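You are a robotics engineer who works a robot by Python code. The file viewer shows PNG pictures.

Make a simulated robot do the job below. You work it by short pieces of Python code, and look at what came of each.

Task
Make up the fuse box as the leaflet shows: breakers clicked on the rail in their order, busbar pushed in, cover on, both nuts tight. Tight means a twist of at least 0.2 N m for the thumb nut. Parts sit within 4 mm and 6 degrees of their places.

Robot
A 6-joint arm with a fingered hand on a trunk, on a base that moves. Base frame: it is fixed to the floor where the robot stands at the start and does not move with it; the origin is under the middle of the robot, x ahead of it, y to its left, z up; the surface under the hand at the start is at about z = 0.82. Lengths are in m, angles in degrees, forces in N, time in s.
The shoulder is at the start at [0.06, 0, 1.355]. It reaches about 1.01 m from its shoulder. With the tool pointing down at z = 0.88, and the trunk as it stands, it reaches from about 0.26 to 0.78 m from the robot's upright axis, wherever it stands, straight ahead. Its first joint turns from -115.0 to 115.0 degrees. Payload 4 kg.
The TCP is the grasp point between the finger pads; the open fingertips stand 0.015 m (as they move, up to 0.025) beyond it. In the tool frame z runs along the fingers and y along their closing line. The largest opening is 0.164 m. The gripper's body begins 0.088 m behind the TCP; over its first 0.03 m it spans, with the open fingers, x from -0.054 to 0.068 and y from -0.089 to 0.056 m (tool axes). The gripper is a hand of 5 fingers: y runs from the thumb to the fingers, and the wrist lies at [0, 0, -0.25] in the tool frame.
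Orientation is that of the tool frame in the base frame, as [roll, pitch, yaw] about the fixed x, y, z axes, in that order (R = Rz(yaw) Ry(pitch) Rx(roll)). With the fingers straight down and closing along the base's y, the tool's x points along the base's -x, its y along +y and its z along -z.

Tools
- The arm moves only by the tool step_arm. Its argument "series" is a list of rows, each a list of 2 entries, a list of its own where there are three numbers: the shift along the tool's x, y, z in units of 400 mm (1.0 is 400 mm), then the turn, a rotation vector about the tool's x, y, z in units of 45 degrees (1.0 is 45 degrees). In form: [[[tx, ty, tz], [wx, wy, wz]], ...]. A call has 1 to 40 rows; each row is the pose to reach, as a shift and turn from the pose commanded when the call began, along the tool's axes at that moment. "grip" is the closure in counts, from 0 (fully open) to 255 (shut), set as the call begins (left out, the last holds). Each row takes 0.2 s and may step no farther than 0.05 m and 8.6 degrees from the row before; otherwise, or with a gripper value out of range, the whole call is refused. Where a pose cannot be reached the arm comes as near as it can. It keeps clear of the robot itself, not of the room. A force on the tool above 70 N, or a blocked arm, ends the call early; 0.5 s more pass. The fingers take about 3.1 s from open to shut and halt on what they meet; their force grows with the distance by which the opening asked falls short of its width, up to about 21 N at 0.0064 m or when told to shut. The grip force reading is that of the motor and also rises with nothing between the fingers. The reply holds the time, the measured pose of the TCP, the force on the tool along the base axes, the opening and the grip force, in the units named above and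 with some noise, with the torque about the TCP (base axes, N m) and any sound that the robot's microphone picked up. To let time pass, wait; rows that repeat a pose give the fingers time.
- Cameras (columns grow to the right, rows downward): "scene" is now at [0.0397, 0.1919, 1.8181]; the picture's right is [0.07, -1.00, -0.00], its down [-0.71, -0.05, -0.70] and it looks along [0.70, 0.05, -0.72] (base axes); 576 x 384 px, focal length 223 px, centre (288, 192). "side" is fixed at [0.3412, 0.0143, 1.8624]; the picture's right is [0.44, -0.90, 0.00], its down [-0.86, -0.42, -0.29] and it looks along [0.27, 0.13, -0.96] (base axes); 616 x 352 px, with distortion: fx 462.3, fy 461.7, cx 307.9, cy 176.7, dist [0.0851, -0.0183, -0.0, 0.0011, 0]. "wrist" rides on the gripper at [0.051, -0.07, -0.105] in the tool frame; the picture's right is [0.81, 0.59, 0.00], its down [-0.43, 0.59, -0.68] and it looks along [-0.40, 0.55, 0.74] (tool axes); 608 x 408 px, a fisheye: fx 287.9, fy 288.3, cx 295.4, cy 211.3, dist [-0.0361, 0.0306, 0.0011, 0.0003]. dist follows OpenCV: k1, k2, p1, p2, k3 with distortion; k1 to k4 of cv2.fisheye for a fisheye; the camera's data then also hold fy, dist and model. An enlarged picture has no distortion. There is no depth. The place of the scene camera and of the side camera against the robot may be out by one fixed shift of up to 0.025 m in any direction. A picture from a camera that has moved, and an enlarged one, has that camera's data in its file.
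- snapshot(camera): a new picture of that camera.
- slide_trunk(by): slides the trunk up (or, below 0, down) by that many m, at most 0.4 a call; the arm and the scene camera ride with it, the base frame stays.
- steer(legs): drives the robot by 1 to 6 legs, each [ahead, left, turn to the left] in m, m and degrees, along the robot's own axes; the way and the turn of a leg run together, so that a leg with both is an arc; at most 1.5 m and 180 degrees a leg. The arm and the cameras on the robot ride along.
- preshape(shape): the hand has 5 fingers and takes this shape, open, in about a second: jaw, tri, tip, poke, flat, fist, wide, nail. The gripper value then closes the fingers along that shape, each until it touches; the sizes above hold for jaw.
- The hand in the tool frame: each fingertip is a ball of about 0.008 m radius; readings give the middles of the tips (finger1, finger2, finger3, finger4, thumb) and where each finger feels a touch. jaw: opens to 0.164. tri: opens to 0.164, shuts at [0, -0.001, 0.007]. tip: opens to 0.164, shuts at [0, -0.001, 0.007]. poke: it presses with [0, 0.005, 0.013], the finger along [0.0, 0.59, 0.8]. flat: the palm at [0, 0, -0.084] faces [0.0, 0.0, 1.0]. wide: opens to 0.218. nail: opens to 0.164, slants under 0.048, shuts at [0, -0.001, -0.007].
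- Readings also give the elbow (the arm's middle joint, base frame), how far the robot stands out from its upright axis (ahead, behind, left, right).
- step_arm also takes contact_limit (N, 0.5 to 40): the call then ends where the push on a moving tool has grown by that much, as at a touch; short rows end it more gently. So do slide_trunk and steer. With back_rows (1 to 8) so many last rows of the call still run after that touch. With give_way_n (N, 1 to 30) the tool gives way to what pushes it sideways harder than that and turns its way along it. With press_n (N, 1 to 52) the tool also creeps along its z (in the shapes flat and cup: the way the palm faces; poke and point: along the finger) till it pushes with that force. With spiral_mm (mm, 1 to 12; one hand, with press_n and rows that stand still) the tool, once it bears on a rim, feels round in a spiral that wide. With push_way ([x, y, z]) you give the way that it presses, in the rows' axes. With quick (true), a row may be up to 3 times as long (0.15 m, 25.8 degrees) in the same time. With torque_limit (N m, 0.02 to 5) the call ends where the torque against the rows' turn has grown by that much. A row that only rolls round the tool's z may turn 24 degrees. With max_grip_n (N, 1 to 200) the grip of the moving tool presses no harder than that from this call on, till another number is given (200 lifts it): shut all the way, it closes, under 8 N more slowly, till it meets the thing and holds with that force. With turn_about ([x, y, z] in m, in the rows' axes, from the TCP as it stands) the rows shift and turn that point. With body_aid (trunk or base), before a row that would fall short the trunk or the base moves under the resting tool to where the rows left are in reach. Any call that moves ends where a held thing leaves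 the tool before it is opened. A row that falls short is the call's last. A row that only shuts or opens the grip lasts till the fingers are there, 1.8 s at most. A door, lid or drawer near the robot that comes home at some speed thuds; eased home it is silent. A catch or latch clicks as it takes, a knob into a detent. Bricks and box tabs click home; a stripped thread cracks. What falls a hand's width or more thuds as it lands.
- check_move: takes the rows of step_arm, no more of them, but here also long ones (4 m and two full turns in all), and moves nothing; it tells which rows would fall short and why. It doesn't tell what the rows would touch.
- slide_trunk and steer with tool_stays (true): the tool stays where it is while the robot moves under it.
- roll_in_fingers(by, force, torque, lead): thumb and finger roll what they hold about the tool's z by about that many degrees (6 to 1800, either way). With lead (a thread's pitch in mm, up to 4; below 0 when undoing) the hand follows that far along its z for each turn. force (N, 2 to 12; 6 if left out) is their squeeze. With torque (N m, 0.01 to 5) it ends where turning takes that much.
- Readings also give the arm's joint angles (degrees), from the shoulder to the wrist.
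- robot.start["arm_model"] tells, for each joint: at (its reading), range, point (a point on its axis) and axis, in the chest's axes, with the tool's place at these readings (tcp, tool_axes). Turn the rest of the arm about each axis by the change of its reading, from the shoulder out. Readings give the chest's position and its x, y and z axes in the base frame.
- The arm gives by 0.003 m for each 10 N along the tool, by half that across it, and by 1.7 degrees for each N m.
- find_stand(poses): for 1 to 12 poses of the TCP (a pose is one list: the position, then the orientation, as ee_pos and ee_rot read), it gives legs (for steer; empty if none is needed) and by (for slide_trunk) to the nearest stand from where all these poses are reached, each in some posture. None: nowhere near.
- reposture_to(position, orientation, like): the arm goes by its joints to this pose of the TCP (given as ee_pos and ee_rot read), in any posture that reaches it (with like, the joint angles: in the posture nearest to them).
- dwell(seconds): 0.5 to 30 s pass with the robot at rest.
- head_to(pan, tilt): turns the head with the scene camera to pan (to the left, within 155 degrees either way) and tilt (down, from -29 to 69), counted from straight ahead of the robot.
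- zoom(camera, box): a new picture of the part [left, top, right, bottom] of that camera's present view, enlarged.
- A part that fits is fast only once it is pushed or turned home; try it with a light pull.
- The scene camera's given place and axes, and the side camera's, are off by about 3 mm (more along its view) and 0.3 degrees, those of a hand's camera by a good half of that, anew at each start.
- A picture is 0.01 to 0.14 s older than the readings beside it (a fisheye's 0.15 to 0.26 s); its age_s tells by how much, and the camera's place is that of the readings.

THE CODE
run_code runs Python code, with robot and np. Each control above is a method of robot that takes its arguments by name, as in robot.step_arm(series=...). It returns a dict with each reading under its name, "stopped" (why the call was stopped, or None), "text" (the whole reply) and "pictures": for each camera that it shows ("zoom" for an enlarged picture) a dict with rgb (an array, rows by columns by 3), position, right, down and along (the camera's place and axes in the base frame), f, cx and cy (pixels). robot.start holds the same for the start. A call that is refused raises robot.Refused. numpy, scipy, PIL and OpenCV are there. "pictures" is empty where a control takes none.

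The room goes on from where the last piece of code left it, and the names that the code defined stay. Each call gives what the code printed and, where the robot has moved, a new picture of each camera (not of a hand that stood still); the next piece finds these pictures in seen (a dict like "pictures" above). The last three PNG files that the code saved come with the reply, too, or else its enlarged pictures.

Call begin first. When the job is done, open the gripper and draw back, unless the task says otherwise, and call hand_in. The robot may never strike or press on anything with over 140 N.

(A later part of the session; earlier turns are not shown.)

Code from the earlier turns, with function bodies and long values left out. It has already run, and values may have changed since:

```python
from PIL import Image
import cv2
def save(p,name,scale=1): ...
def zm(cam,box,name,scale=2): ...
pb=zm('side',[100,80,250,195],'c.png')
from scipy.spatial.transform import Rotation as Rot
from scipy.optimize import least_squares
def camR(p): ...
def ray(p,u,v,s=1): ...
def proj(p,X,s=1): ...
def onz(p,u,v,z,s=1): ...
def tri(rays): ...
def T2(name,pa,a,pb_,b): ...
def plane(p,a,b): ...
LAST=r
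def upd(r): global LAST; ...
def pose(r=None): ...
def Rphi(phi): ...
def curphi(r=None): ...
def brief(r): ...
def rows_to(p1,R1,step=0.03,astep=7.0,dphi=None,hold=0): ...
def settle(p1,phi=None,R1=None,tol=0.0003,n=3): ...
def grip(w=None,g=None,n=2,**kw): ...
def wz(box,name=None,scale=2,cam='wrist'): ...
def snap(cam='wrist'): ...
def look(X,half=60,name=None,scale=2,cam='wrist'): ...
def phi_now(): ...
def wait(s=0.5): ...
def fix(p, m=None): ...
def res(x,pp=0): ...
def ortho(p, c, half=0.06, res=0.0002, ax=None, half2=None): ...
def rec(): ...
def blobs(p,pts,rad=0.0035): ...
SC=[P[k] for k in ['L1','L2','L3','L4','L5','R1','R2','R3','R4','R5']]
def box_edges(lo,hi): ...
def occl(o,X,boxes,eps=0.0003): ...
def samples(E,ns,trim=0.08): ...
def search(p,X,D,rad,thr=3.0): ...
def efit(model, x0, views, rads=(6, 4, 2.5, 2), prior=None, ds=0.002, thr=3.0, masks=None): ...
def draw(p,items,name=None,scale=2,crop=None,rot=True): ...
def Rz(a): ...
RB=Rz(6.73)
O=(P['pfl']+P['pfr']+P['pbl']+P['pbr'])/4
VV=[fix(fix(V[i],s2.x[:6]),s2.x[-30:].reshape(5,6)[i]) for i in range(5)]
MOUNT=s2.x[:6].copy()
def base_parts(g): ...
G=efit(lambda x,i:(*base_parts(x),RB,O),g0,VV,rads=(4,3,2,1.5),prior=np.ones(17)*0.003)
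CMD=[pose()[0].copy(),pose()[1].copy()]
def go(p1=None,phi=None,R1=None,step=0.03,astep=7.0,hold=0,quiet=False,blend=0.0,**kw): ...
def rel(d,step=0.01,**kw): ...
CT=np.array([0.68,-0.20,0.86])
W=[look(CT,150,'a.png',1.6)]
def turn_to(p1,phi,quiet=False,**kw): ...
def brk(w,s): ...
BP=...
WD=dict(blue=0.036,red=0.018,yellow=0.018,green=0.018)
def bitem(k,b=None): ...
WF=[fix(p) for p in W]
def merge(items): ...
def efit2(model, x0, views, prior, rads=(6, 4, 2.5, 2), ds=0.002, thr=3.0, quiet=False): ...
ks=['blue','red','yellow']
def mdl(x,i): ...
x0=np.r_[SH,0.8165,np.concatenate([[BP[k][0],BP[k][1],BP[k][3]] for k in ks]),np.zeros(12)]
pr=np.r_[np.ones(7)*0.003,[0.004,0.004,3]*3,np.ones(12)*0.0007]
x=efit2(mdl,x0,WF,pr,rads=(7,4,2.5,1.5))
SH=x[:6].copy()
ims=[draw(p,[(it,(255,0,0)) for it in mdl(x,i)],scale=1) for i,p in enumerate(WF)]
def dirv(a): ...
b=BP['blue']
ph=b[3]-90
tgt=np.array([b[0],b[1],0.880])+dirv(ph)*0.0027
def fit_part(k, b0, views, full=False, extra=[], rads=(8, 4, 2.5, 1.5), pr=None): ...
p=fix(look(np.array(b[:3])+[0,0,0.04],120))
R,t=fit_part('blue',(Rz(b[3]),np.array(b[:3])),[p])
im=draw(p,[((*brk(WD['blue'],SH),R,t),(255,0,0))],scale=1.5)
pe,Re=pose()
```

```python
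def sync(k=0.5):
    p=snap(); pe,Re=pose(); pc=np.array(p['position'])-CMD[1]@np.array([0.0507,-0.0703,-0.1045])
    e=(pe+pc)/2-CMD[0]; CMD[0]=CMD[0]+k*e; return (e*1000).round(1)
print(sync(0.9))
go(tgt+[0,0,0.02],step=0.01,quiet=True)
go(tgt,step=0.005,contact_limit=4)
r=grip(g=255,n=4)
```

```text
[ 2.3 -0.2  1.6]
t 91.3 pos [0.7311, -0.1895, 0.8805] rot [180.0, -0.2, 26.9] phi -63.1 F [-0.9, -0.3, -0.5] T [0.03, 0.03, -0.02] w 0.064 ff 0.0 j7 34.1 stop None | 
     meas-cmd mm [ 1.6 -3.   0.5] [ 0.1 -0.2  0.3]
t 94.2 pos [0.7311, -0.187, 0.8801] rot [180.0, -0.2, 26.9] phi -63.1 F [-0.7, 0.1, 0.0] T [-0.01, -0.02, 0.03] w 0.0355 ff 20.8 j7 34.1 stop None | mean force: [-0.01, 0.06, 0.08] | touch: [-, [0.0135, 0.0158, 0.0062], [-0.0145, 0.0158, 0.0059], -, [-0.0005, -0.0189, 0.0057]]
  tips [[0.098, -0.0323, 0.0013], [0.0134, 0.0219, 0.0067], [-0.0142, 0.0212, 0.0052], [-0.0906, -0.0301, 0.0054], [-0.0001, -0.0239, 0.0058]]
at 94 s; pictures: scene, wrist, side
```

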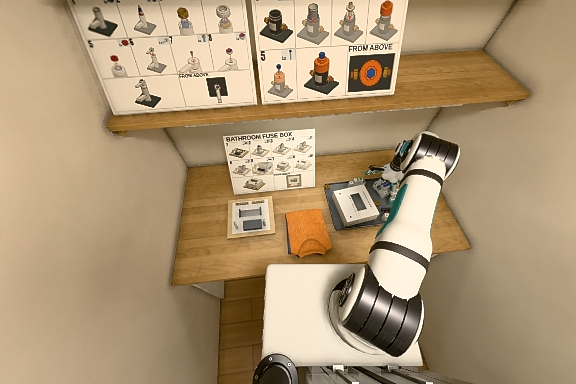

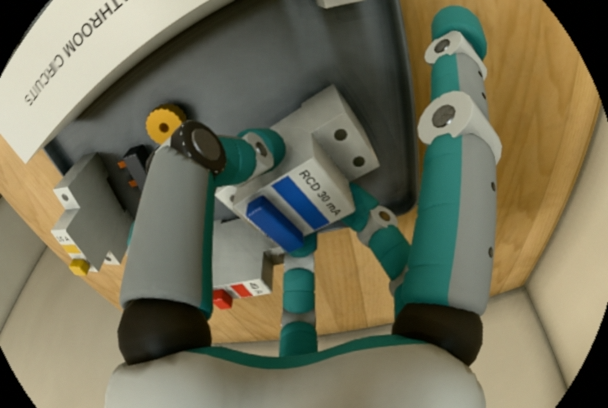

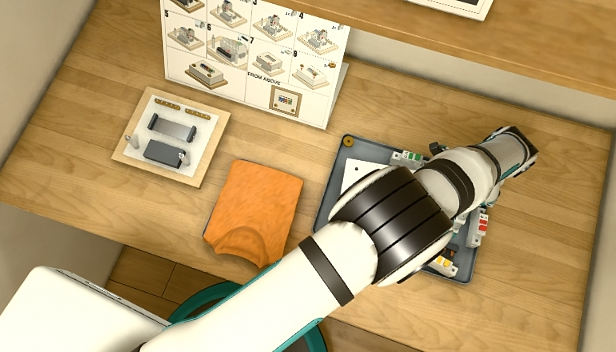

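```python
rel([0,0,0.02],step=0.007,quiet=True); rel([0,0,0.06],step=0.02)
go([0.66,-0.15,0.98],quiet=True)
def W2B(X): return RB.T@(np.array(X)-O)
def B2W(x): return O+RB@np.array(x)
ph=6.73-90
turn_to([0.58,0.2,1.0],ph,quiet=True)
seat=lambda y: B2W([0.012,y,0.0024])
tg=seat(0.0273)+[0,0,0.061]+dirv(ph)*0.0017
go(tg+[0,0,0.085],quiet=True); go(tg+[0,0,0.035],step=0.015); wait(); print(sync())
p=fix(look(seat(0.0273)+[0,0,0.03],130))
pe,Re=CMD
held=(Re.T@RB,Re.T@(seat(0.0273)+[0,0,0.035]-tg-[0,0,0.035]))
held=(Re.T@RB,Re.T@(seat(0.0273)-tg))
draw(p,[((*brk(WD['blue'],SH),Re@held[0],pe+Re@held[1]),(255,0,0)),((*base_parts(G),RB,O),(0,0,255))],'a.png',scale=1.5);
```

```text
t 96.3 pos [0.7305, -0.1863, 0.9609] rot [180.0, -0.2, 26.9] phi -63.1 F [-0.3, 0.3, -1.6] T [-0.02, 0.01, -0.03] w 0.0351 ff 21.0 j7 34.1 stop None | touch: [-, [0.0143, 0.0167, 0.006], [-0.0133, 0.016, 0.0061], -, [-0.0001, -0.0204, 0.0072]]
     meas-cmd mm [1.  0.2 0.9] [ 0.1 -0.2  0.3]
t 105.0 pos [0.5887, 0.4964, 0.9337] rot [179.9, 0.0, 6.8] phi -83.2 F [0.4, 0.2, -2.2] T [0.0, -0.02, 0.0] w 0.035 ff 20.5 j7 123.1 stop None | touch: [-, [0.015, 0.0141, 0.006], [-0.0154, 0.0148, 0.0067], -, [-0.0007, -0.0201, 0.0073]]
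     meas-cmd mm [-0.5  1.1 -1. ] [-0.1 -0.   0.1]
[-1.3  1.3 -0.6]
at 105 s; pictures: scene, wrist, side, a.png
```

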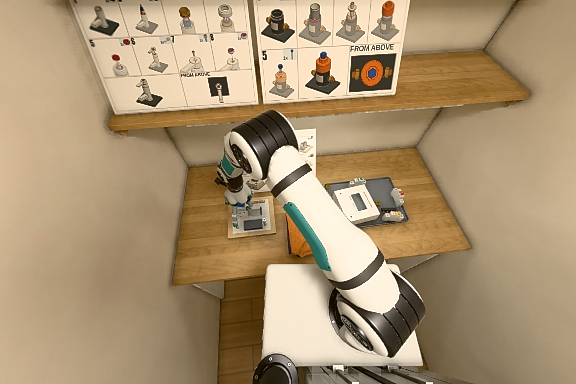

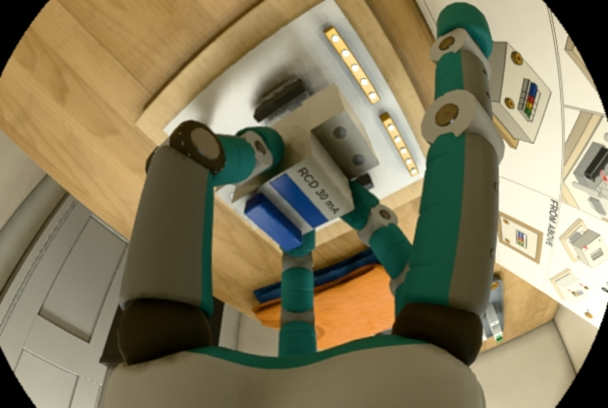

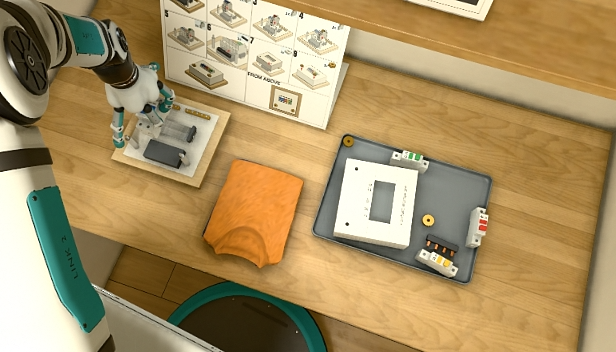

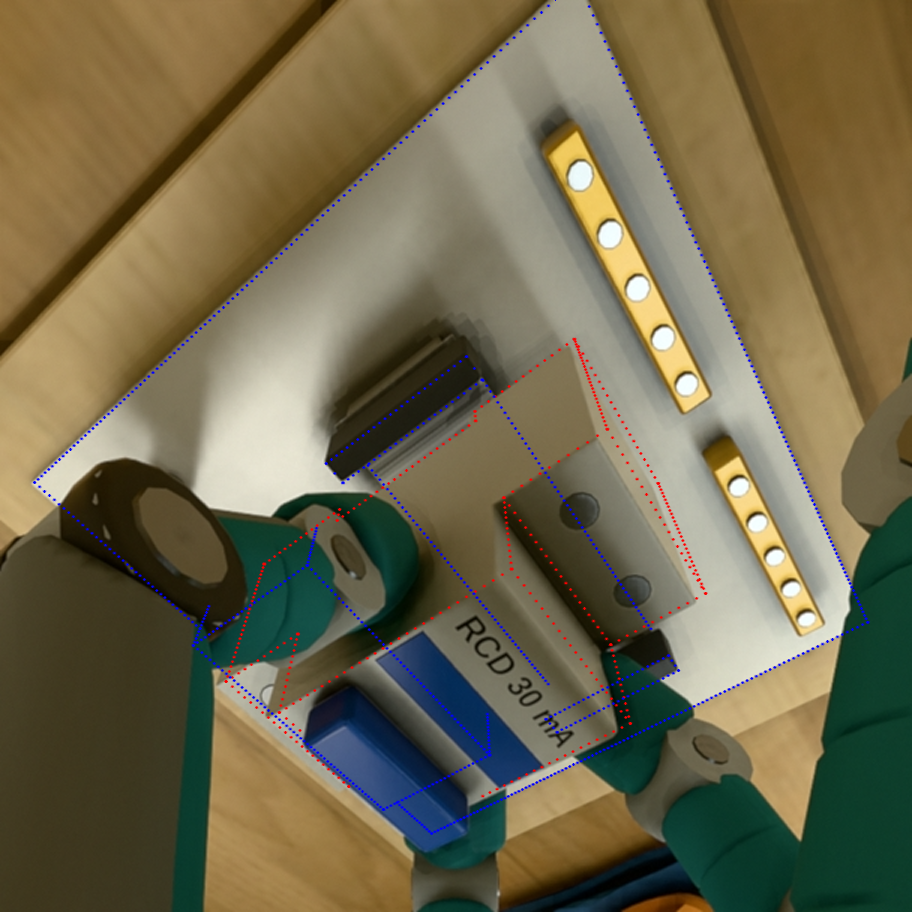

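```python
def circ(c,r,n=10):
    a=np.linspace(0,2*np.pi,n+1); Q=np.c_[c[0]+r*np.cos(a),c[1]+r*np.sin(a),np.full(n+1,c[2])]; return [(Q[i],Q[i+1]) for i in range(n)]
SCL=[W2B(x) for x in SC]
def extra_edges(h):
    x0,x1,y0,y1,z,r=h; E=[];Bx=[]
    for sgn in (1,-1):
        b=([x0,min(sgn*y0,sgn*y1),0],[x1,max(sgn*y0,sgn*y1),z]); Bx.append(b); E+=[e for e in box_edges(*b) if e[0][2]==z]
    for c in SCL: E+=circ([0.0672,c[1],0.0143],r,8)
    return E,Bx
H_=efit2(lambda x,i:[(*extra_edges(x),RB,O)],[0.0632,0.0712,0.009,0.0695,0.013,0.0025],VV,[0.002]*6,rads=(3,2,1.5)); print(H_*1000)
BASE=(base_parts(G)[0]+extra_edges(H_)[0],base_parts(G)[1]+extra_edges(H_)[1])
def tealmask(p,d=9):
    a=p['rgb'].astype(int); m=((a[...,1]>a[...,0]*1.45+8)&(a[...,2]>a[...,0]*1.2)&(a[...,2]<a[...,1]*1.15)&(a[...,2]>a[...,1]*0.62)).astype(np.uint8)
    m=cv2.morphologyEx(m,cv2.MORPH_OPEN,np.ones((5,5),np.uint8)); return cv2.dilate(m,np.ones((d,d),np.uint8))>0
PLACED=[]
def placed_items(R,t): return [(*brk(WD[k],SH),R,t+R@np.array([0.012,y,0.0024])) for k,y in PLACED]
def measure(shape,held,p,name='a.png',tilt=0.02,zp=0.001,rads=(10,6,3,2,1.5),scale=1.5,xy=0.003):
    pe,Re=CMD; R0=Re@held[0]; t0=pe+Re@held[1]; p['mask']=tealmask(p); top=np.array([0,0,0.05])
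    def m(x,i):
        Rb=Rot.from_rotvec(x[9:12]).as_matrix()@RB; tb=O+x[6:9]
        Rh=Rot.from_rotvec(x[3:6]).as_matrix()@R0; th=t0+x[:3]+(R0-Rh)@top
        return [(*shape,Rh,th),(*BASE,Rb,tb)]+placed_items(Rb,tb)
    x=efit2(m,np.zeros(12),[p],[xy,xy,zp,tilt,tilt,0.03,0.0015,0.0015,0.0007,0.002,0.002,0.003],rads=rads)
    its=m(x,0); Rh,th=its[0][2:]; Rb,tb=its[1][2:]
    loc=Rb.T@(th-tb); rl=Rot.from_matrix(Rb.T@Rh).as_rotvec(degrees=True)
    print('  part in box frame mm',(loc*1000).round(2),'rot',rl.round(2),'base shift',(x[6:9]*1000).round(1))
    if name: draw(p,[(its[0],(255,0,0))]+[(it,(0,0,255)) for it in its[1:]],name,scale=scale)
    return loc,Rb.T@Rh,(Re.T@RB@Rb.T@Rh,Re.T@(B2W(loc)-pe))
loc,Rl,held=measure(brk(WD['blue'],SH),held,p)
q=wz([110,85,230,175],'b.png',1.5,cam='side')
```

```text
efit n 1778 inl 1738 med 0.25
[63.8862 70.2734  8.4393 69.4774 13.32    2.3843]
  efit n 867 inl 853 med 0.24
  part in box frame mm [ 9.88 27.85 38.05] rot [-0.39 -0.63 -0.11] base shift [0.1 0.5 0.5]
at 105 s; pictures: a.png, b.png
```

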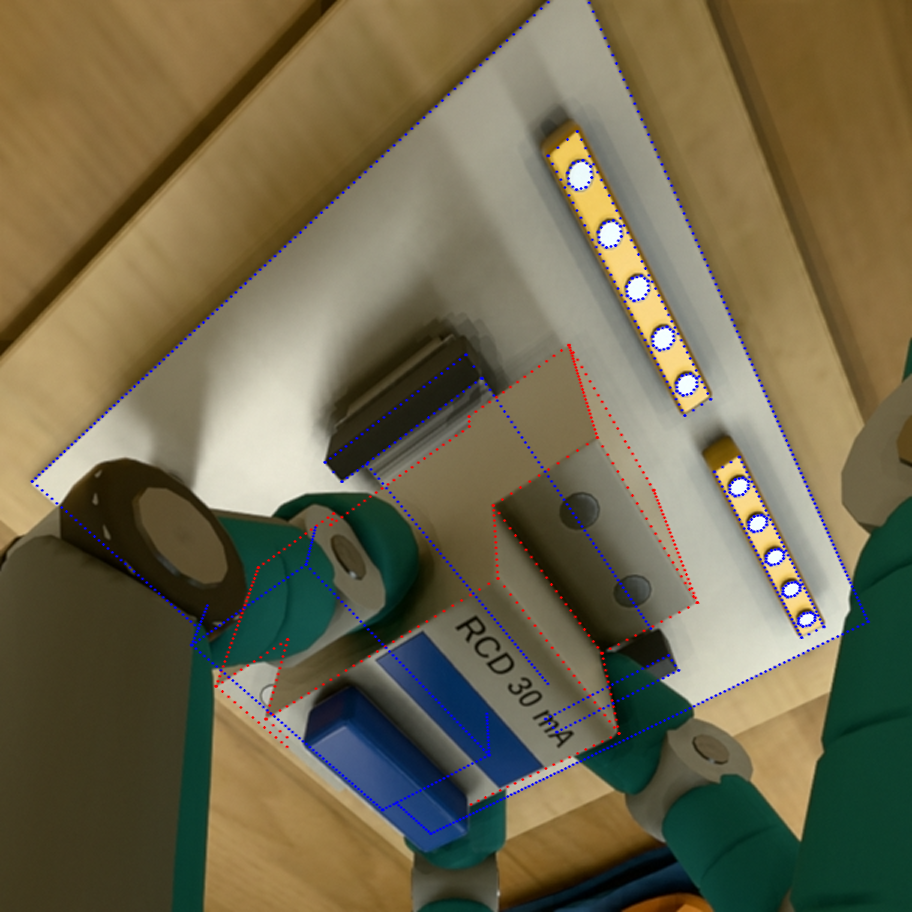

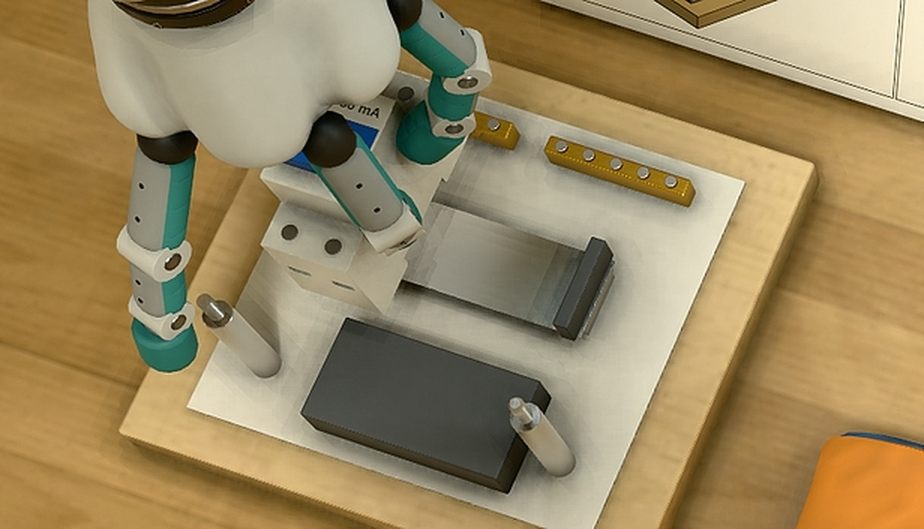

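```python
# side camera: where the base model lies in its (shifted) frame
pb['cam']='side'
xs=efit2(lambda x,i:[(*BASE,Rot.from_rotvec(x[3:6]).as_matrix()@RB,O+np.array([-0.001,0.0215,0.001])+x[:3])],np.zeros(6),[pb],[0.004,0.004,0.004,0.005,0.005,0.005],rads=(10,6,3,2,1.5))
SIDE=(Rot.from_rotvec(xs[3:6]).as_matrix()@RB,O+np.array([-0.001,0.0215,0.001])+xs[:3]); print(xs*1000)
def sidefix(q):
    q=dict(q); Rs,ts=SIDE; A=RB@Rs.T; R=A@camR(q); q['position']=O+A@(np.array(q['position'])-ts); q['right'],q['down'],q['along']=R.T; return q
def measure2(shape,held,views,name='a.png',tilt=0.02,zp=0.0015,rads=(8,5,3,2,1.5),scale=1,xy=0.003,zc=0.05):
    pe,Re=CMD; R0=RB.T@Re@held[0]; t0=W2B(pe+Re@held[1]); top=np.array([0,0,zc])
    for p in views: p['mask']=tealmask(p,9 if p['cam']=='wrist' else 5)
    def loc_(x):
        Rh=Rot.from_rotvec(x[3:6]).as_matrix()@R0; return Rh,t0+x[:3]+(R0-Rh)@top
    def m(x,i):
        e=x[6+6*i:12+6*i]; Rb=Rot.from_rotvec(e[3:]).as_matrix()@RB; tb=O+e[:3]; Rh,th=loc_(x)
        return [(*shape,Rb@Rh,tb+Rb@th),(*BASE,Rb,tb)]+placed_items(Rb,tb)
    pr=[xy,xy,zp,tilt,tilt,0.03]
    for p in views: pr+=[0.0015,0.0015,0.0007,0.002,0.002,0.003] if p['cam']=='wrist' else [0.0005,0.0005,0.0001,0.0002,0.0002,0.001]
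    x=efit2(m,np.zeros(len(pr)),views,pr,rads=rads); Rh,loc=loc_(x)
    print('  part in box frame mm',(loc*1000).round(2),'rot',Rot.from_matrix(Rh).as_rotvec(degrees=True).round(2),'base shifts',(x[6:].reshape(-1,6)[:,:3]*1000).round(1).tolist())
    if name:
        ims=[draw(p,[(it,(255,0,0) if j==0 else (0,0,255)) for j,it in enumerate(m(x,i))],scale=scale*(1 if p['cam']=='wrist' else 608/352)) for i,p in enumerate(views)]
        ims=[im if im.shape[1]<=im.shape[0]*1.1 else im[:,int(im.shape[1]*0.18):int(im.shape[1]*0.82)] for im in ims]
        h=min(im.shape[0] for im in ims); Image.fromarray(np.hstack([im[:h] for im in ims])).save(name)
    return loc,Rh,(Re.T@RB@Rh,Re.T@(B2W(loc)-pe))
def both(X,half=130):
    wait(); return [fix(look(X,half)),sidefix(wz([115,98,225,161],cam='side'))]
def put(held,loc,Rl=np.eye(3),**kw):
    Re=RB@Rl@held[0].T; return go(B2W(loc)-Re@held[1],R1=Re,**kw)
put(held,[0.012,0.0258,0.030],step=0.005,quiet=True)
put(held,[0.012,0.0258,0.0105],step=0.004,contact_limit=3)
loc,Rl,held=measure2(brk(WD['blue'],SH),held,both(seat(0.0273)+[0,0,0.02]))
print(LAST['fingertips'])
```

```text
efit n 1034 inl 973 med 0.24
[ 0.515  -0.1021 -3.735  -4.0025  1.5468  0.8811]
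t 107.6 pos [0.593, 0.4925, 0.9066] rot [-179.6, 0.4, 6.8] phi -83.2 F [-0.6, 0.3, -2.1] T [-0.02, 0.03, 0.01] w 0.035 ff 21.0 j7 121.3 stop None | touch: [-, [0.0153, 0.0144, 0.0063], [-0.0153, 0.0149, 0.0063], -, [-0.0003, -0.0203, 0.0075]]
     meas-cmd mm [ 1.4 -1.3 -0.2] [ 0.  -0.2 -0. ]
  efit n 1680 inl 1624 med 0.25
  part in box frame mm [12.51 25.92 11.78] rot [0.43 0.11 0.08] base shifts [[0.7, -1.2, 1.0], [-0.1, -0.1, -0.0]]
[[0.099, -0.0315, 0.0009], [0.0141, 0.0209, 0.0056], [-0.0153, 0.0198, 0.0063], [-0.0895, -0.0286, 0.0052], [-0.001, -0.0248, 0.0066]]
at 108 s; pictures: scene, wrist, side, a.png
```

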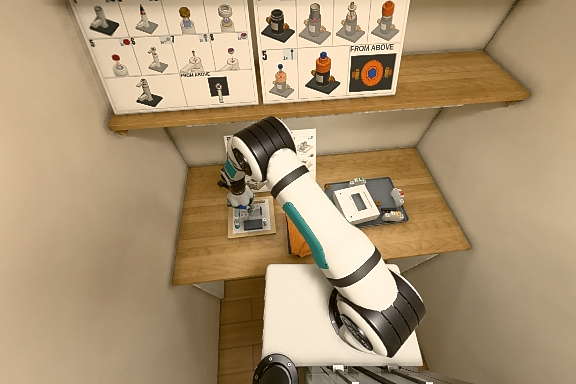

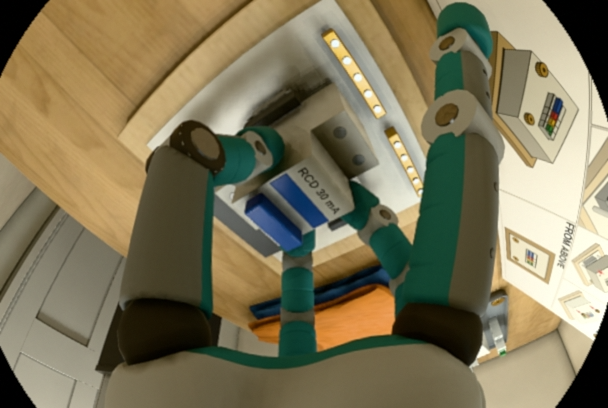

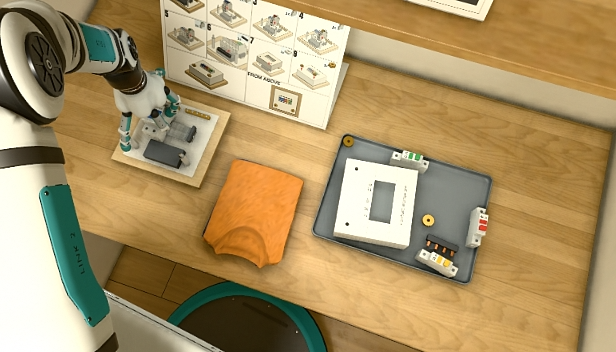

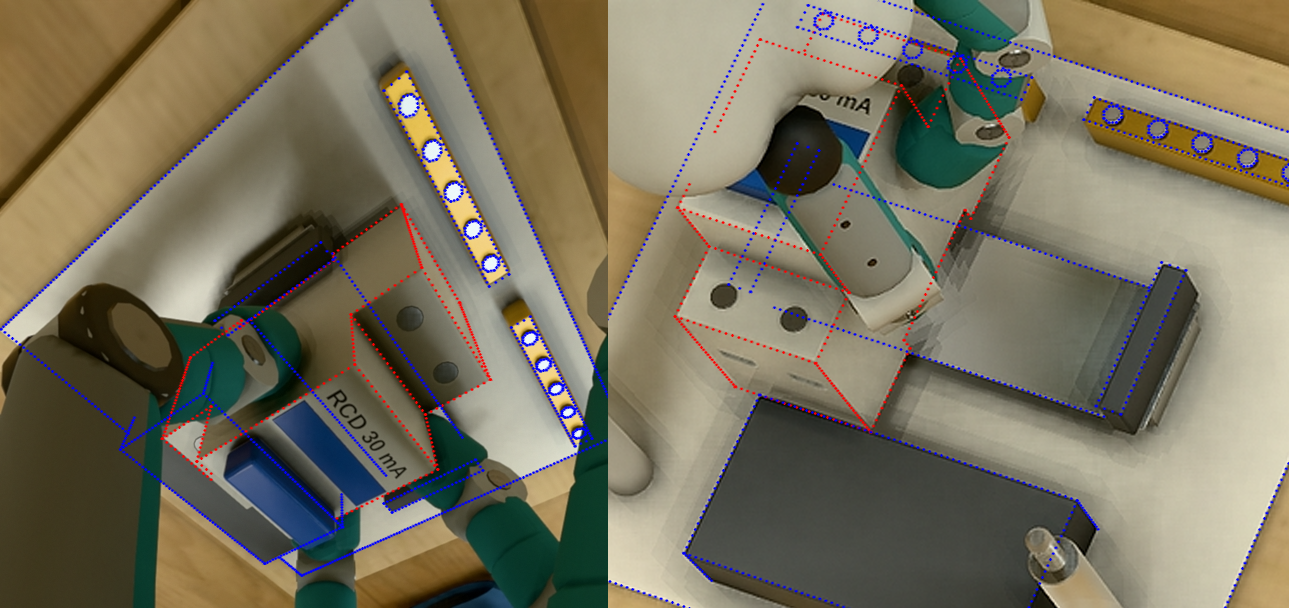

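```python
def mf(r=None):
    r=r or LAST; return np.array(r.get('mean force',r['ft_force']),float)
def extra(r): return ' | '.join(l for l in r['text'].split('\n') if not l.startswith(('clock','ee_','ft_','gripper_w','finger_f','shape','fingertips','joint angles','elbow','trunk tr','robot x','stands out','chest','head pan','joints allow','mean force','touch')))
def stepto(held,loc,F0,Rl=np.eye(3)):
    r=put(held,loc,Rl,hold=4,quiet=True,step=0.003); F=RB.T@(mf()-F0)
    print('  ',(np.array(loc)*1000).round(1),'F',F.round(1),'T',(RB.T@np.array(r['ft_torque'])).round(2),'z %.4f'%r['ee_pos'][2],'w',r['gripper_width'],extra(r)); return F
wait(1); F0=mf(); print(F0)
for y in np.arange(0.0265,0.0300,0.0005):
    F=stepto(held,[0.012,y,0.0105],F0)
    if F[1]<-0.8: break
yb=y
```

```text
[-0.11  0.09 -1.93]
   [12.  26.5 10.5] F [ 0.2 -0.2 -0.1] T [ 0.    0.01 -0.02] z 0.9055 w 0.035 
   [12.  27.  10.5] F [ 0.1  0.  -0.2] T [ 0.    0.04 -0.04] z 0.9038 w 0.035 
   [12.  27.5 10.5] F [ 0.1 -0.3 -0.2] T [ 0.01 -0.01  0.  ] z 0.9038 w 0.035 
   [12.  28.  10.5] F [ 0.2 -0.   0.1] T [ 0.01 -0.    0.02] z 0.9039 w 0.0349 
   [12.  28.5 10.5] F [ 0.3 -1.7  0.1] T [-0.07  0.04  0.02] z 0.9051 w 0.0346
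at 115 s; pictures: scene, wrist, side
```

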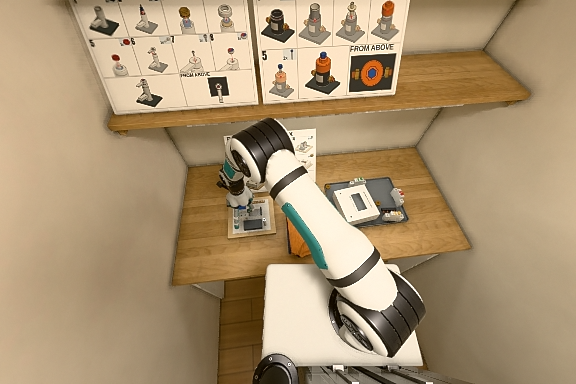

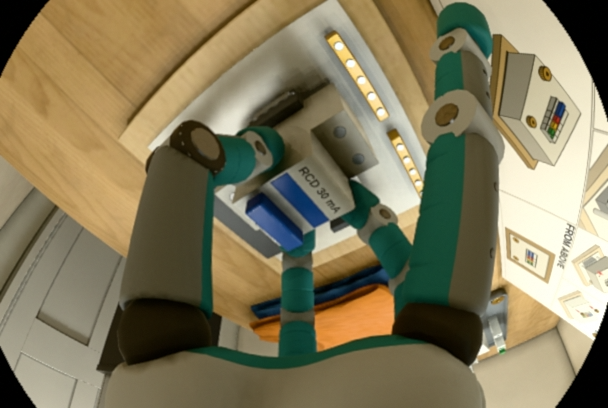

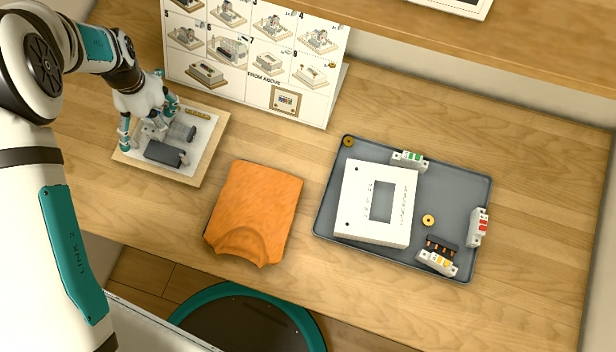

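```python
for z in np.arange(0.0090,-0.0011,-0.001):
    F=stepto(held,[0.012,0.0280,z],F0)
    if F[2]>8: break
loc,Rl,_=measure2(brk(WD['blue'],SH),held,both(seat(0.0273)+[0,0,0.02]),zp=0.003)
```

```text
[12. 28.  9.] F [ 0.1 -1.1  0. ] T [-0.03 -0.01  0.04] z 0.9025 w 0.0346 
   [12. 28.  8.] F [ 0.4 -1.   0.1] T [-0.03  0.    0.02] z 0.9032 w 0.0348 
   [12. 28.  7.] F [-0.1 -0.6 -0.4] T [ 0.01 -0.02  0.  ] z 0.9003 w 0.0349 
   [12. 28.  6.] F [ 0.2 -0.4 -0.4] T [-0.01 -0.02  0.  ] z 0.9004 w 0.0349 
   [12. 28.  5.] F [ 0.   0.1 -0. ] T [-0.04 -0.05 -0.03] z 0.8987 w 0.0349 
   [12. 28.  4.] F [ 0.  -1.9  0.1] T [-0.07  0.05  0.01] z 0.8981 w 0.0349 
   [12. 28.  3.] F [-0.2 -1.3  1.5] T [-0.02 -0.02  0.02] z 0.8978 w 0.0349 
   [12. 28.  2.] F [-0.4 -1.4  4.5] T [0.01 0.01 0.02] z 0.8977 w 0.0354 
   [12. 28.  1.] F [-0.2 -1.1  4.1] T [ 0.04 -0.01 -0.01] z 0.8976 w 0.0353 
   [12. 28.  0.] F [-0.1 -3.7  7.8] T [-0.02 -0.05  0.04] z 0.8975 w 0.0354 heard: snap
   [12. 28. -1.] F [-0.5 -4.2 10.3] T [-0.05 -0.    0.02] z 0.8973 w 0.0356 
  efit n 1582 inl 1528 med 0.25
  part in box frame mm [11.26 26.95  2.83] rot [ 0.31  0.54 -0.31] base shifts [[0.4, -0.1, 0.7], [-0.1, -0.1, -0.0]]
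at 127 s; pictures: scene, wrist, side, a.png
```

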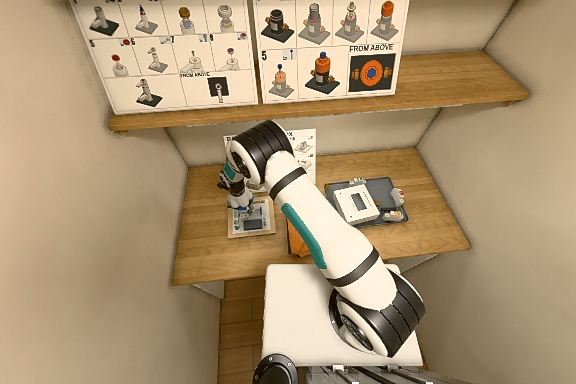

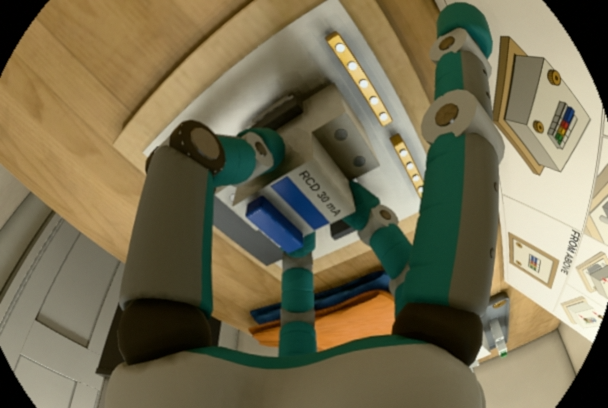

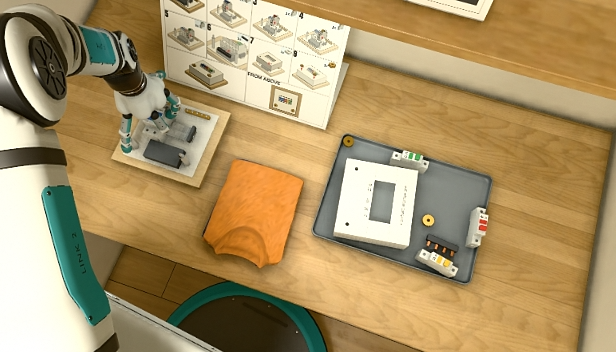

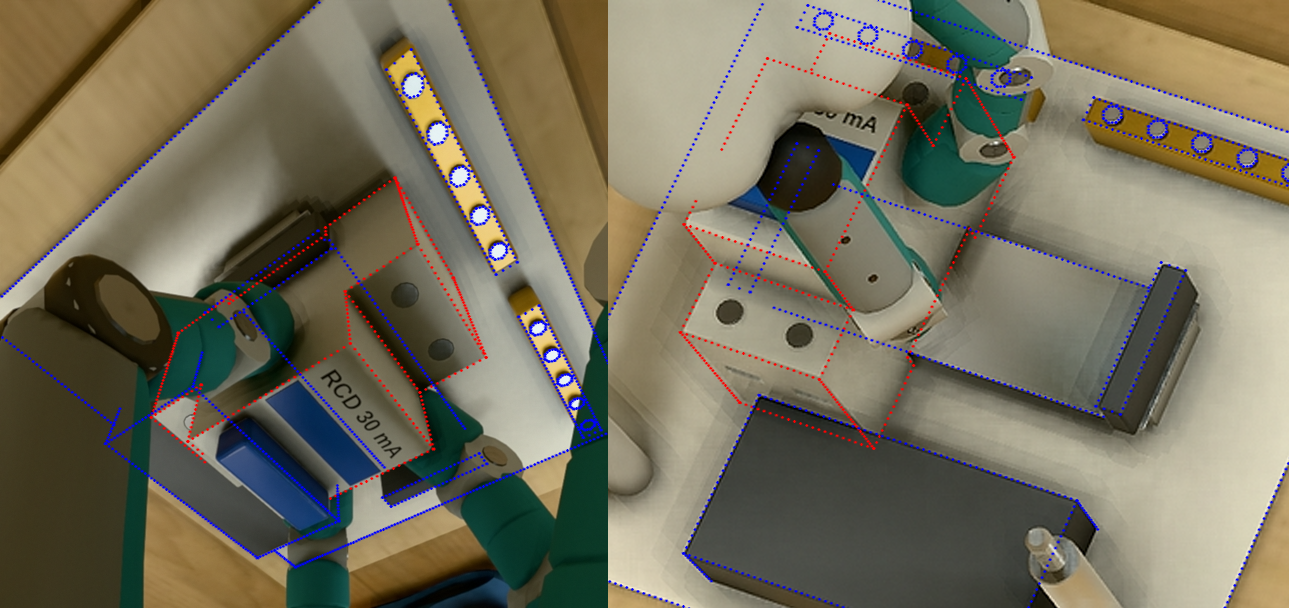

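```python
for z in (0.002,0.0035,0.0045,0.0055):
    F=stepto(held,[0.0117,0.0273,z],F0)
    if F[2]<-3: break
stepto(held,[0.0117,0.0273,0.003],F0)
grip(0.058,n=3)
rel([0,0,0.05],step=0.01,quiet=True)
PLACED[:]=[]
def check_part(k,y,name='a.png'):
    pe,Re=CMD; h=(Re.T@RB,Re.T@(seat(y)-pe)); return measure2(brk(WD[k],SH),h,both(seat(y)+[0,0,0.03]),name=name,zp=0.002)
check_part('blue',0.027);
```

```text
[11.7 27.3  2. ] F [-0.5 -1.1  3.2] T [-0.04 -0.02 -0.03] z 0.8977 w 0.0356 
   [11.7 27.3  3.5] F [ 0.2 -0.3  0.4] T [-0.01 -0.01 -0.05] z 0.8979 w 0.0357 
   [11.7 27.3  4.5] F [ 0.2 -0.1 -3.2] T [-0.02 -0.02  0.  ] z 0.8981 w 0.0354 
   [11.7 27.3  3. ] F [ 0.2 -0.2 -1.3] T [ 0.    0.   -0.02] z 0.8980 w 0.0354 
t 133.9 pos [0.5912, 0.4934, 0.8977] rot [180.0, 0.5, 6.8] phi -83.2 F [0.1, 0.1, -0.9] T [0.01, 0.0, 0.02] w 0.0591 ff 0.2 j7 122.3 stop None | mean force: [0.0, -0.01, -0.3]
  tips [[0.1115, -0.0356, -0.0107], [0.0221, 0.03, 0.0056], [-0.0222, 0.0301, 0.0065], [-0.1122, -0.0354, -0.0109], [0.0002, -0.0367, 0.0062]]
  efit n 1952 inl 1862 med 0.25
  part in box frame mm [11.53 27.51  2.85] rot [ 0.63  0.3  -0.25] base shifts [[-0.2, -0.0, -0.2], [-0.2, -0.1, -0.0]]
at 136 s; pictures: scene, wrist, side, a.png
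```

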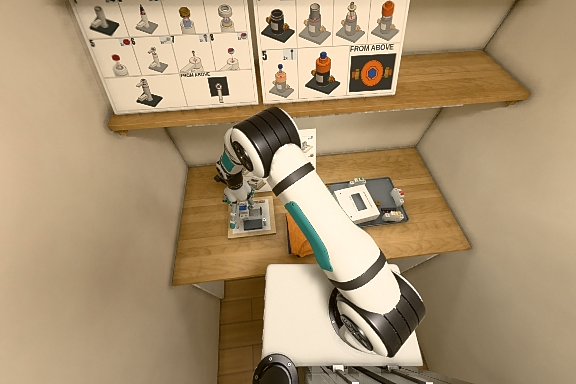

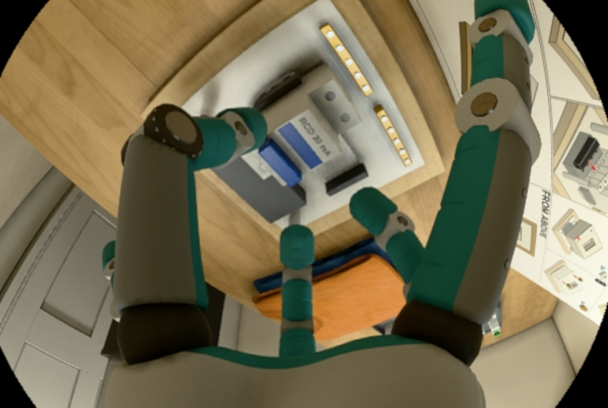

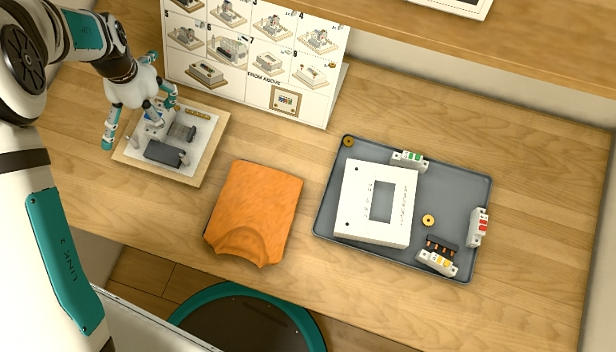

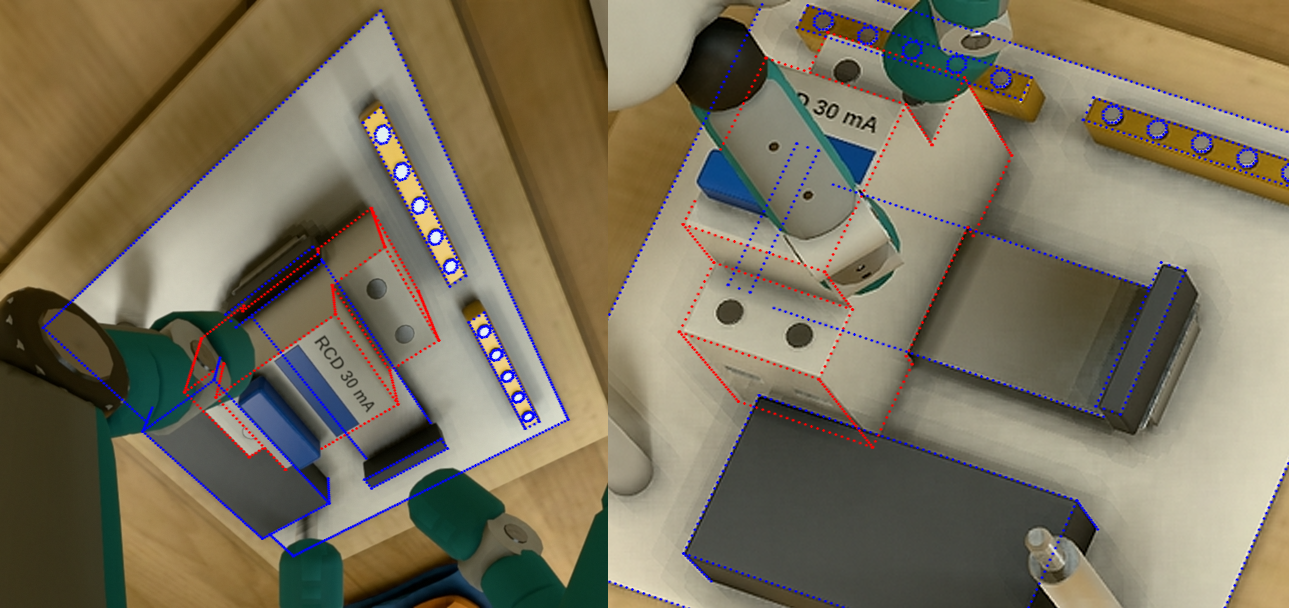

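```python
PLACED[:]=[('blue',0.0274)]
def hover_pick(k,off=0.0095,via=True):
    b=BP[k]; ph=b[3]-18
    tgt=np.array([b[0],b[1],0.8192+0.056+0.0065])-dirv(b[3]+90)*off
    return tgt,ph
tgt,ph=hover_pick('red')
rel([0,0,0.05],step=0.02,quiet=True)
turn_to([0.56,0.15,1.0],-45,quiet=True,grip=int(255*(1-0.062/0.164)))
turn_to([tgt[0]-0.02,tgt[1],0.97],ph,quiet=True)
go(tgt+[0,0,0.035],step=0.015,quiet=True); wait(); print(sync(0.7))
def look_pick(k,tgt,ph,name='a.png'):
    b=BP[k]; p=fix(look(np.array(b[:3])+[0,0,0.05],120)); p['mask']=tealmask(p)
    R,t=fit_part(k,(Rz(b[3]),np.array(b[:3])),[p]); print(k,t,Rot.from_matrix(R).as_euler('xyz',degrees=True),'was',np.array(b))
    im=draw(p,[((*brk(WD[k],SH),R,t),(255,0,0))],scale=1.2)
    pe,Re=CMD
    for tp in LAST['fingertips']:
        for dz,c in ((0,(0,255,255)),(tgt[2]-pe[2],(255,0,255))):
            u,v=proj(p,pe+Re@np.array(tp)+[0,0,dz],1.2)[0]; cv2.circle(im,(int(u),int(v)),4,c,-1)
    Image.fromarray(im).save(name); return R,t
R,t=look_pick('red',tgt,ph); print(LAST['fingertips'])
```

```text
[ 1.8 -0.6  0.8]
  efit n 240 inl 226 med 0.22
red [ 0.6799 -0.2517  0.8196] [ 0.017   0.0362 10.4191] was [ 0.679  -0.2516  0.8192 10.4957]
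[[0.1113, -0.0366, -0.0114], [0.0231, 0.0313, 0.0054], [-0.0231, 0.0318, 0.0065], [-0.1116, -0.0373, -0.0107], [0.0002, -0.0388, 0.007]]
at 146 s; pictures: scene, wrist, side, a.png
```

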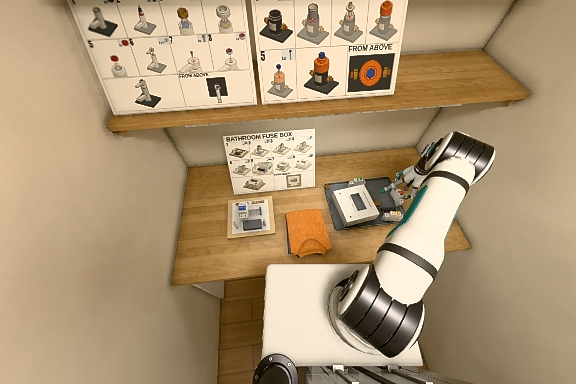

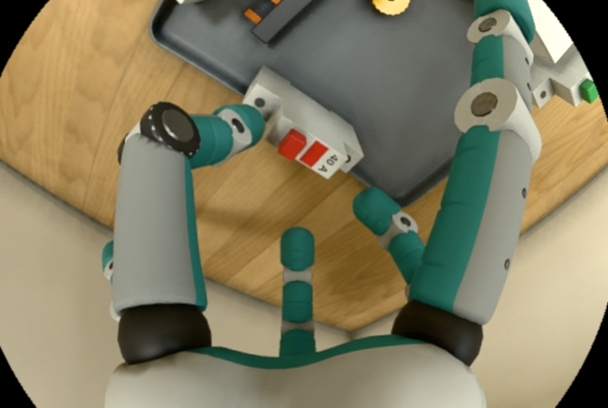

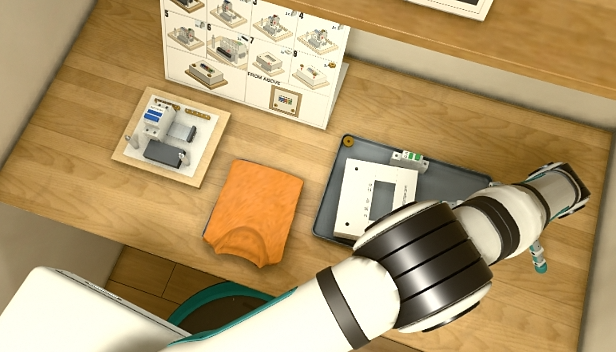

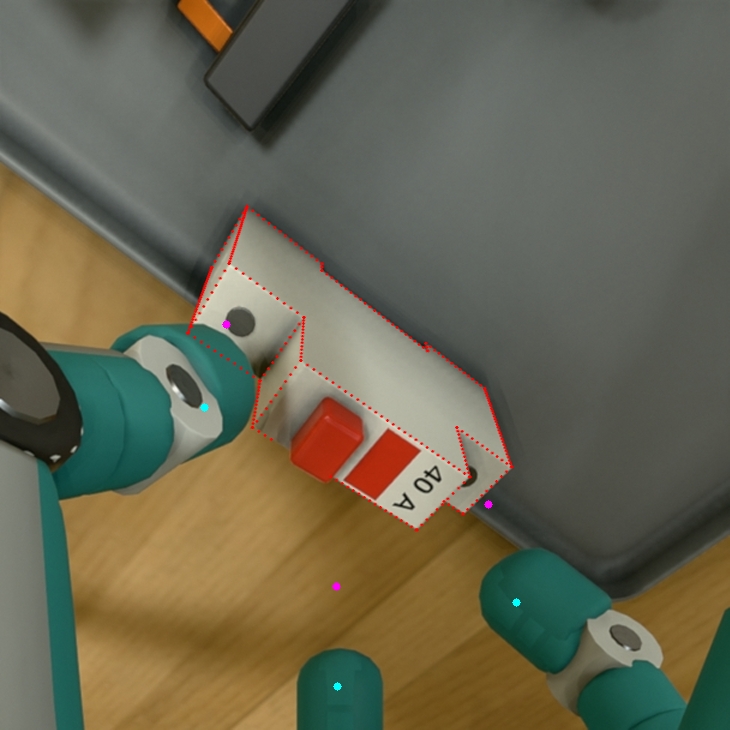

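```python
BP['red'][0]+=0.0005
tgt,ph=hover_pick('red')
go(tgt+[0,0,0.02],step=0.01,quiet=True); go(tgt,step=0.005,contact_limit=3)
for w in (0.050,0.045,0.040): r=grip(w,n=3)
def show_held(k,held,name='a.png',scale=1.2,**kw):
    wait(); pe,Re=CMD; R0=Re@held[0]; t0=pe+Re@held[1]; p=fix(look(t0+[0,0,0.045],120)); p['mask']=tealmask(p)
    E,Bx=brk(WD[k],SH); top=np.array([0,0,0.056])
    def m(x,i):
        Rh=Rot.from_rotvec(x[3:6]).as_matrix()@R0; return [(E,Bx,Rh,t0+x[:3]+(R0-Rh)@top)]
    x=efit2(m,np.zeros(6),[p],[0.002,0.002,0.001,0.04,0.04,0.04],rads=(10,6,3,2,1.5)); R,t=m(x,0)[0][2:]
    print('  shift mm',(R0.T@x[:3]*1000).round(1),'turn',np.degrees(R0.T@x[3:]).round(1))
    if name: draw(p,[((E,Bx,R,t),(255,0,0))],name,scale=scale)
    return (Re.T@R,Re.T@(t-pe))
b=BP['red']; held=(CMD[1].T@Rz(b[3]),CMD[1].T@(np.array(b[:3])-CMD[0])); held=show_held('red',held)
```

```text
t 148.3 pos [0.6821, -0.2618, 0.8832] rot [179.8, 0.0, 82.8] phi -7.2 F [-0.3, -1.0, 1.6] T [-0.02, 0.07, 0.03] w 0.0634 ff 0.1 j7 -29.4 stop stopped in row 5: the force on the tool changed by as much as was asked; the commanded pose now lies on the row's line, as far along as the tool got | touch: [-, -, -, -, [-0.0004, -0.0419, 0.0149]] | stopped in row 5: the force on the tool changed by as much as was asked; the commanded pose now lies on the row's line, as far along as the tool got
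     meas-cmd mm [0. 0. 0.] [-0.  -0.2  0.3]
t 150.0 pos [0.6825, -0.2618, 0.8832] rot [179.5, 0.0, 82.7] phi -7.3 F [1.0, -0.1, 0.9] T [-0.02, -0.01, 0.03] w 0.0497 ff 0.8 j7 -29.4 stop None | mean force: [-0.33, 0.01, 0.54] | touch: [-, [0.0168, 0.0186, 0.0065], -, -, -]
  tips [[0.1015, -0.0332, -0.0016], [0.0192, 0.0273, 0.0065], [-0.0194, 0.0247, 0.0047], [-0.1001, -0.0334, -0.0004], [-0.0006, -0.0302, 0.0057]]
t 151.3 pos [0.6824, -0.2619, 0.8832] rot [179.5, 0.0, 82.7] phi -7.3 F [0.1, 0.7, 1.3] T [0.01, 0.04, -0.03] w 0.0446 ff 2.5 j7 -29.4 stop None | mean force: [0.13, 0.01, 0.37] | touch: [-, [0.016, 0.0196, 0.0059], -, -, [0.0013, -0.0252, 0.0079]]
  tips [[0.097, -0.032, 0.0008], [0.0178, 0.0261, 0.0063], [-0.0153, 0.0222, 0.0051], [-0.0949, -0.0313, 0.0031], [-0.0004, -0.0288, 0.0069]]
t 152.6 pos [0.6823, -0.262, 0.8831] rot [179.5, -0.1, 82.7] phi -7.3 F [-0.2, -0.9, 0.7] T [0.01, -0.07, -0.04] w 0.0421 ff 10.3 j7 -29.5 stop None | mean force: [-0.11, 0.03, 0.69] | touch: [-, [0.0157, 0.0223, 0.0074], -, -, [0.0016, -0.0211, 0.0056]]
  tips [[0.0914, -0.0303, 0.0042], [0.0171, 0.0269, 0.0058], [-0.0114, 0.0149, 0.0024], [-0.0892, -0.0285, 0.0054], [-0.0002, -0.0256, 0.0056]]
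  efit n 120 inl 114 med 0.15
  shift mm [ 1.8 -1.7  0.3] turn [-0.6  1.3  0.6]
at 153 s; pictures: scene, wrist, side, a.png
```

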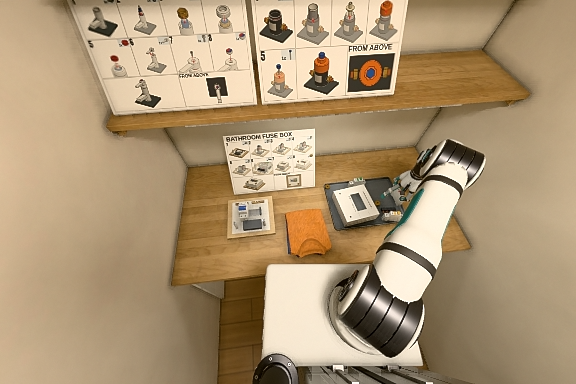

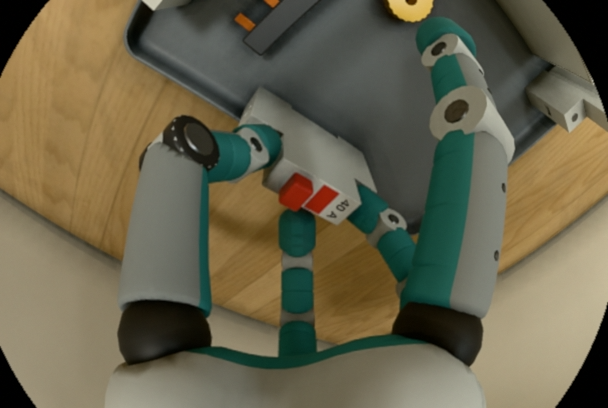

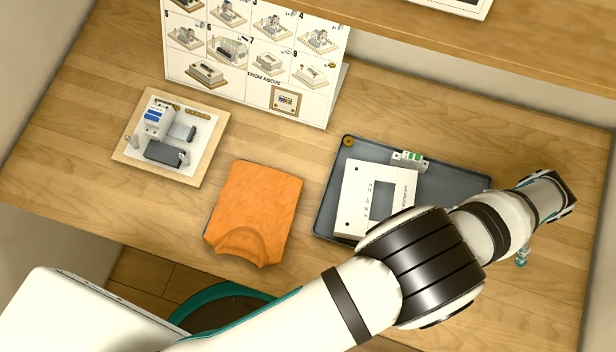

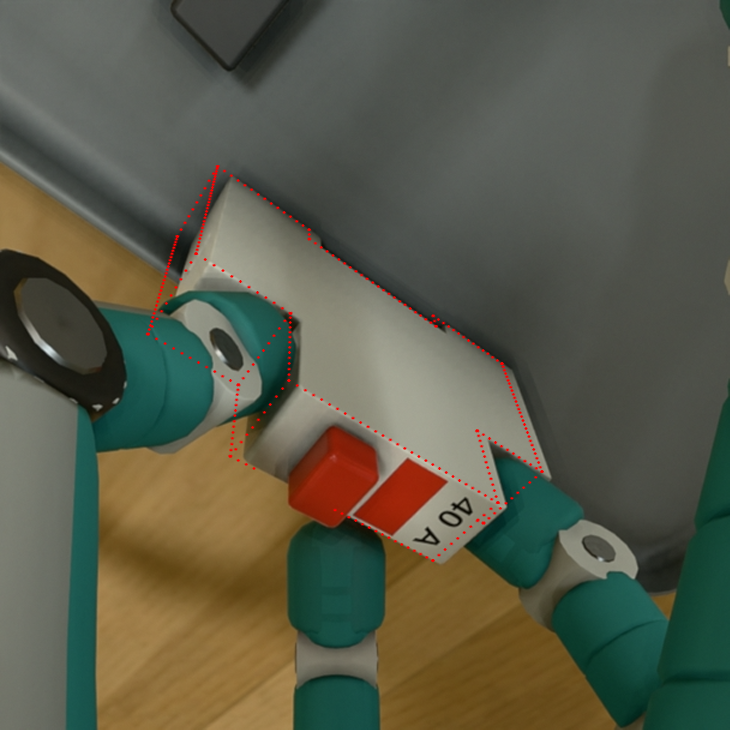

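```python
DZ=0.004
Rc_tool=np.array([[0.81,0.59,0],[-0.43,0.59,-0.68],[-0.40,0.55,0.74]]).T
MOUNT[:3]+=Rc_tool.T@np.array([0,0,-DZ]); O=O+[0,0,DZ]
for k in BP: BP[k][2]=0.8192+DZ
held=(held[0],held[1]+np.array([0,0,-DZ])+held[0]@np.array([0.002,0,0]))
for i in range(3):
    r=wait(1.5); print(r['gripper_width'],r['finger_force'],r['fingertips'],r.get('touch'))
held=show_held('red',held)
def tips_in_part(held):
    for n,tp in zip(['f1','f2','f3','f4','th'],LAST['fingertips']): print('   ',n,(held[0].T@(np.array(tp)-held[1])*1000).round(1),end='')
    print()
tips_in_part(held)
```

```text
0.0433 10.8 [[0.0891, -0.0292, 0.0051], [0.0175, 0.0256, 0.0059], [-0.013, 0.0181, 0.0033], [-0.0892, -0.0285, 0.0054], [0.0001, -0.0265, 0.0066]] [None, [0.0163, 0.0211, 0.0065], None, None, [0.002, -0.0218, 0.0056]]
0.0418 5.7 [[0.0891, -0.0292, 0.0051], [0.0182, 0.0257, 0.007], [-0.014, 0.0192, 0.0044], [-0.0892, -0.0285, 0.0054], [-0.0005, -0.0286, 0.0065]] [None, [0.017, 0.0218, 0.008], None, None, [0.0021, -0.0215, 0.0059]]
0.0416 5.2 [[0.0901, -0.0295, 0.0049], [0.0182, 0.0257, 0.007], [-0.014, 0.0192, 0.0044], [-0.0909, -0.0293, 0.0046], [-0.0005, -0.0286, 0.0065]] [None, [0.0167, 0.0211, 0.0086], None, None, [0.0017, -0.0224, 0.0062]]
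  efit n 186 inl 182 med 0.07
  shift mm [-0.4  0.3 -0.4] turn [ 0.6 -1.1  0.6]
    f1 [-1.2 85.8 55.2]    f2 [27.3 -0.2 53.2]    f3 [ 10.6 -28.5  55.7]    f4 [-60.4 -85.2  55.3]    th [-30.1  -0.   53.5]
at 158 s; pictures: scene, wrist, side, a.png
```

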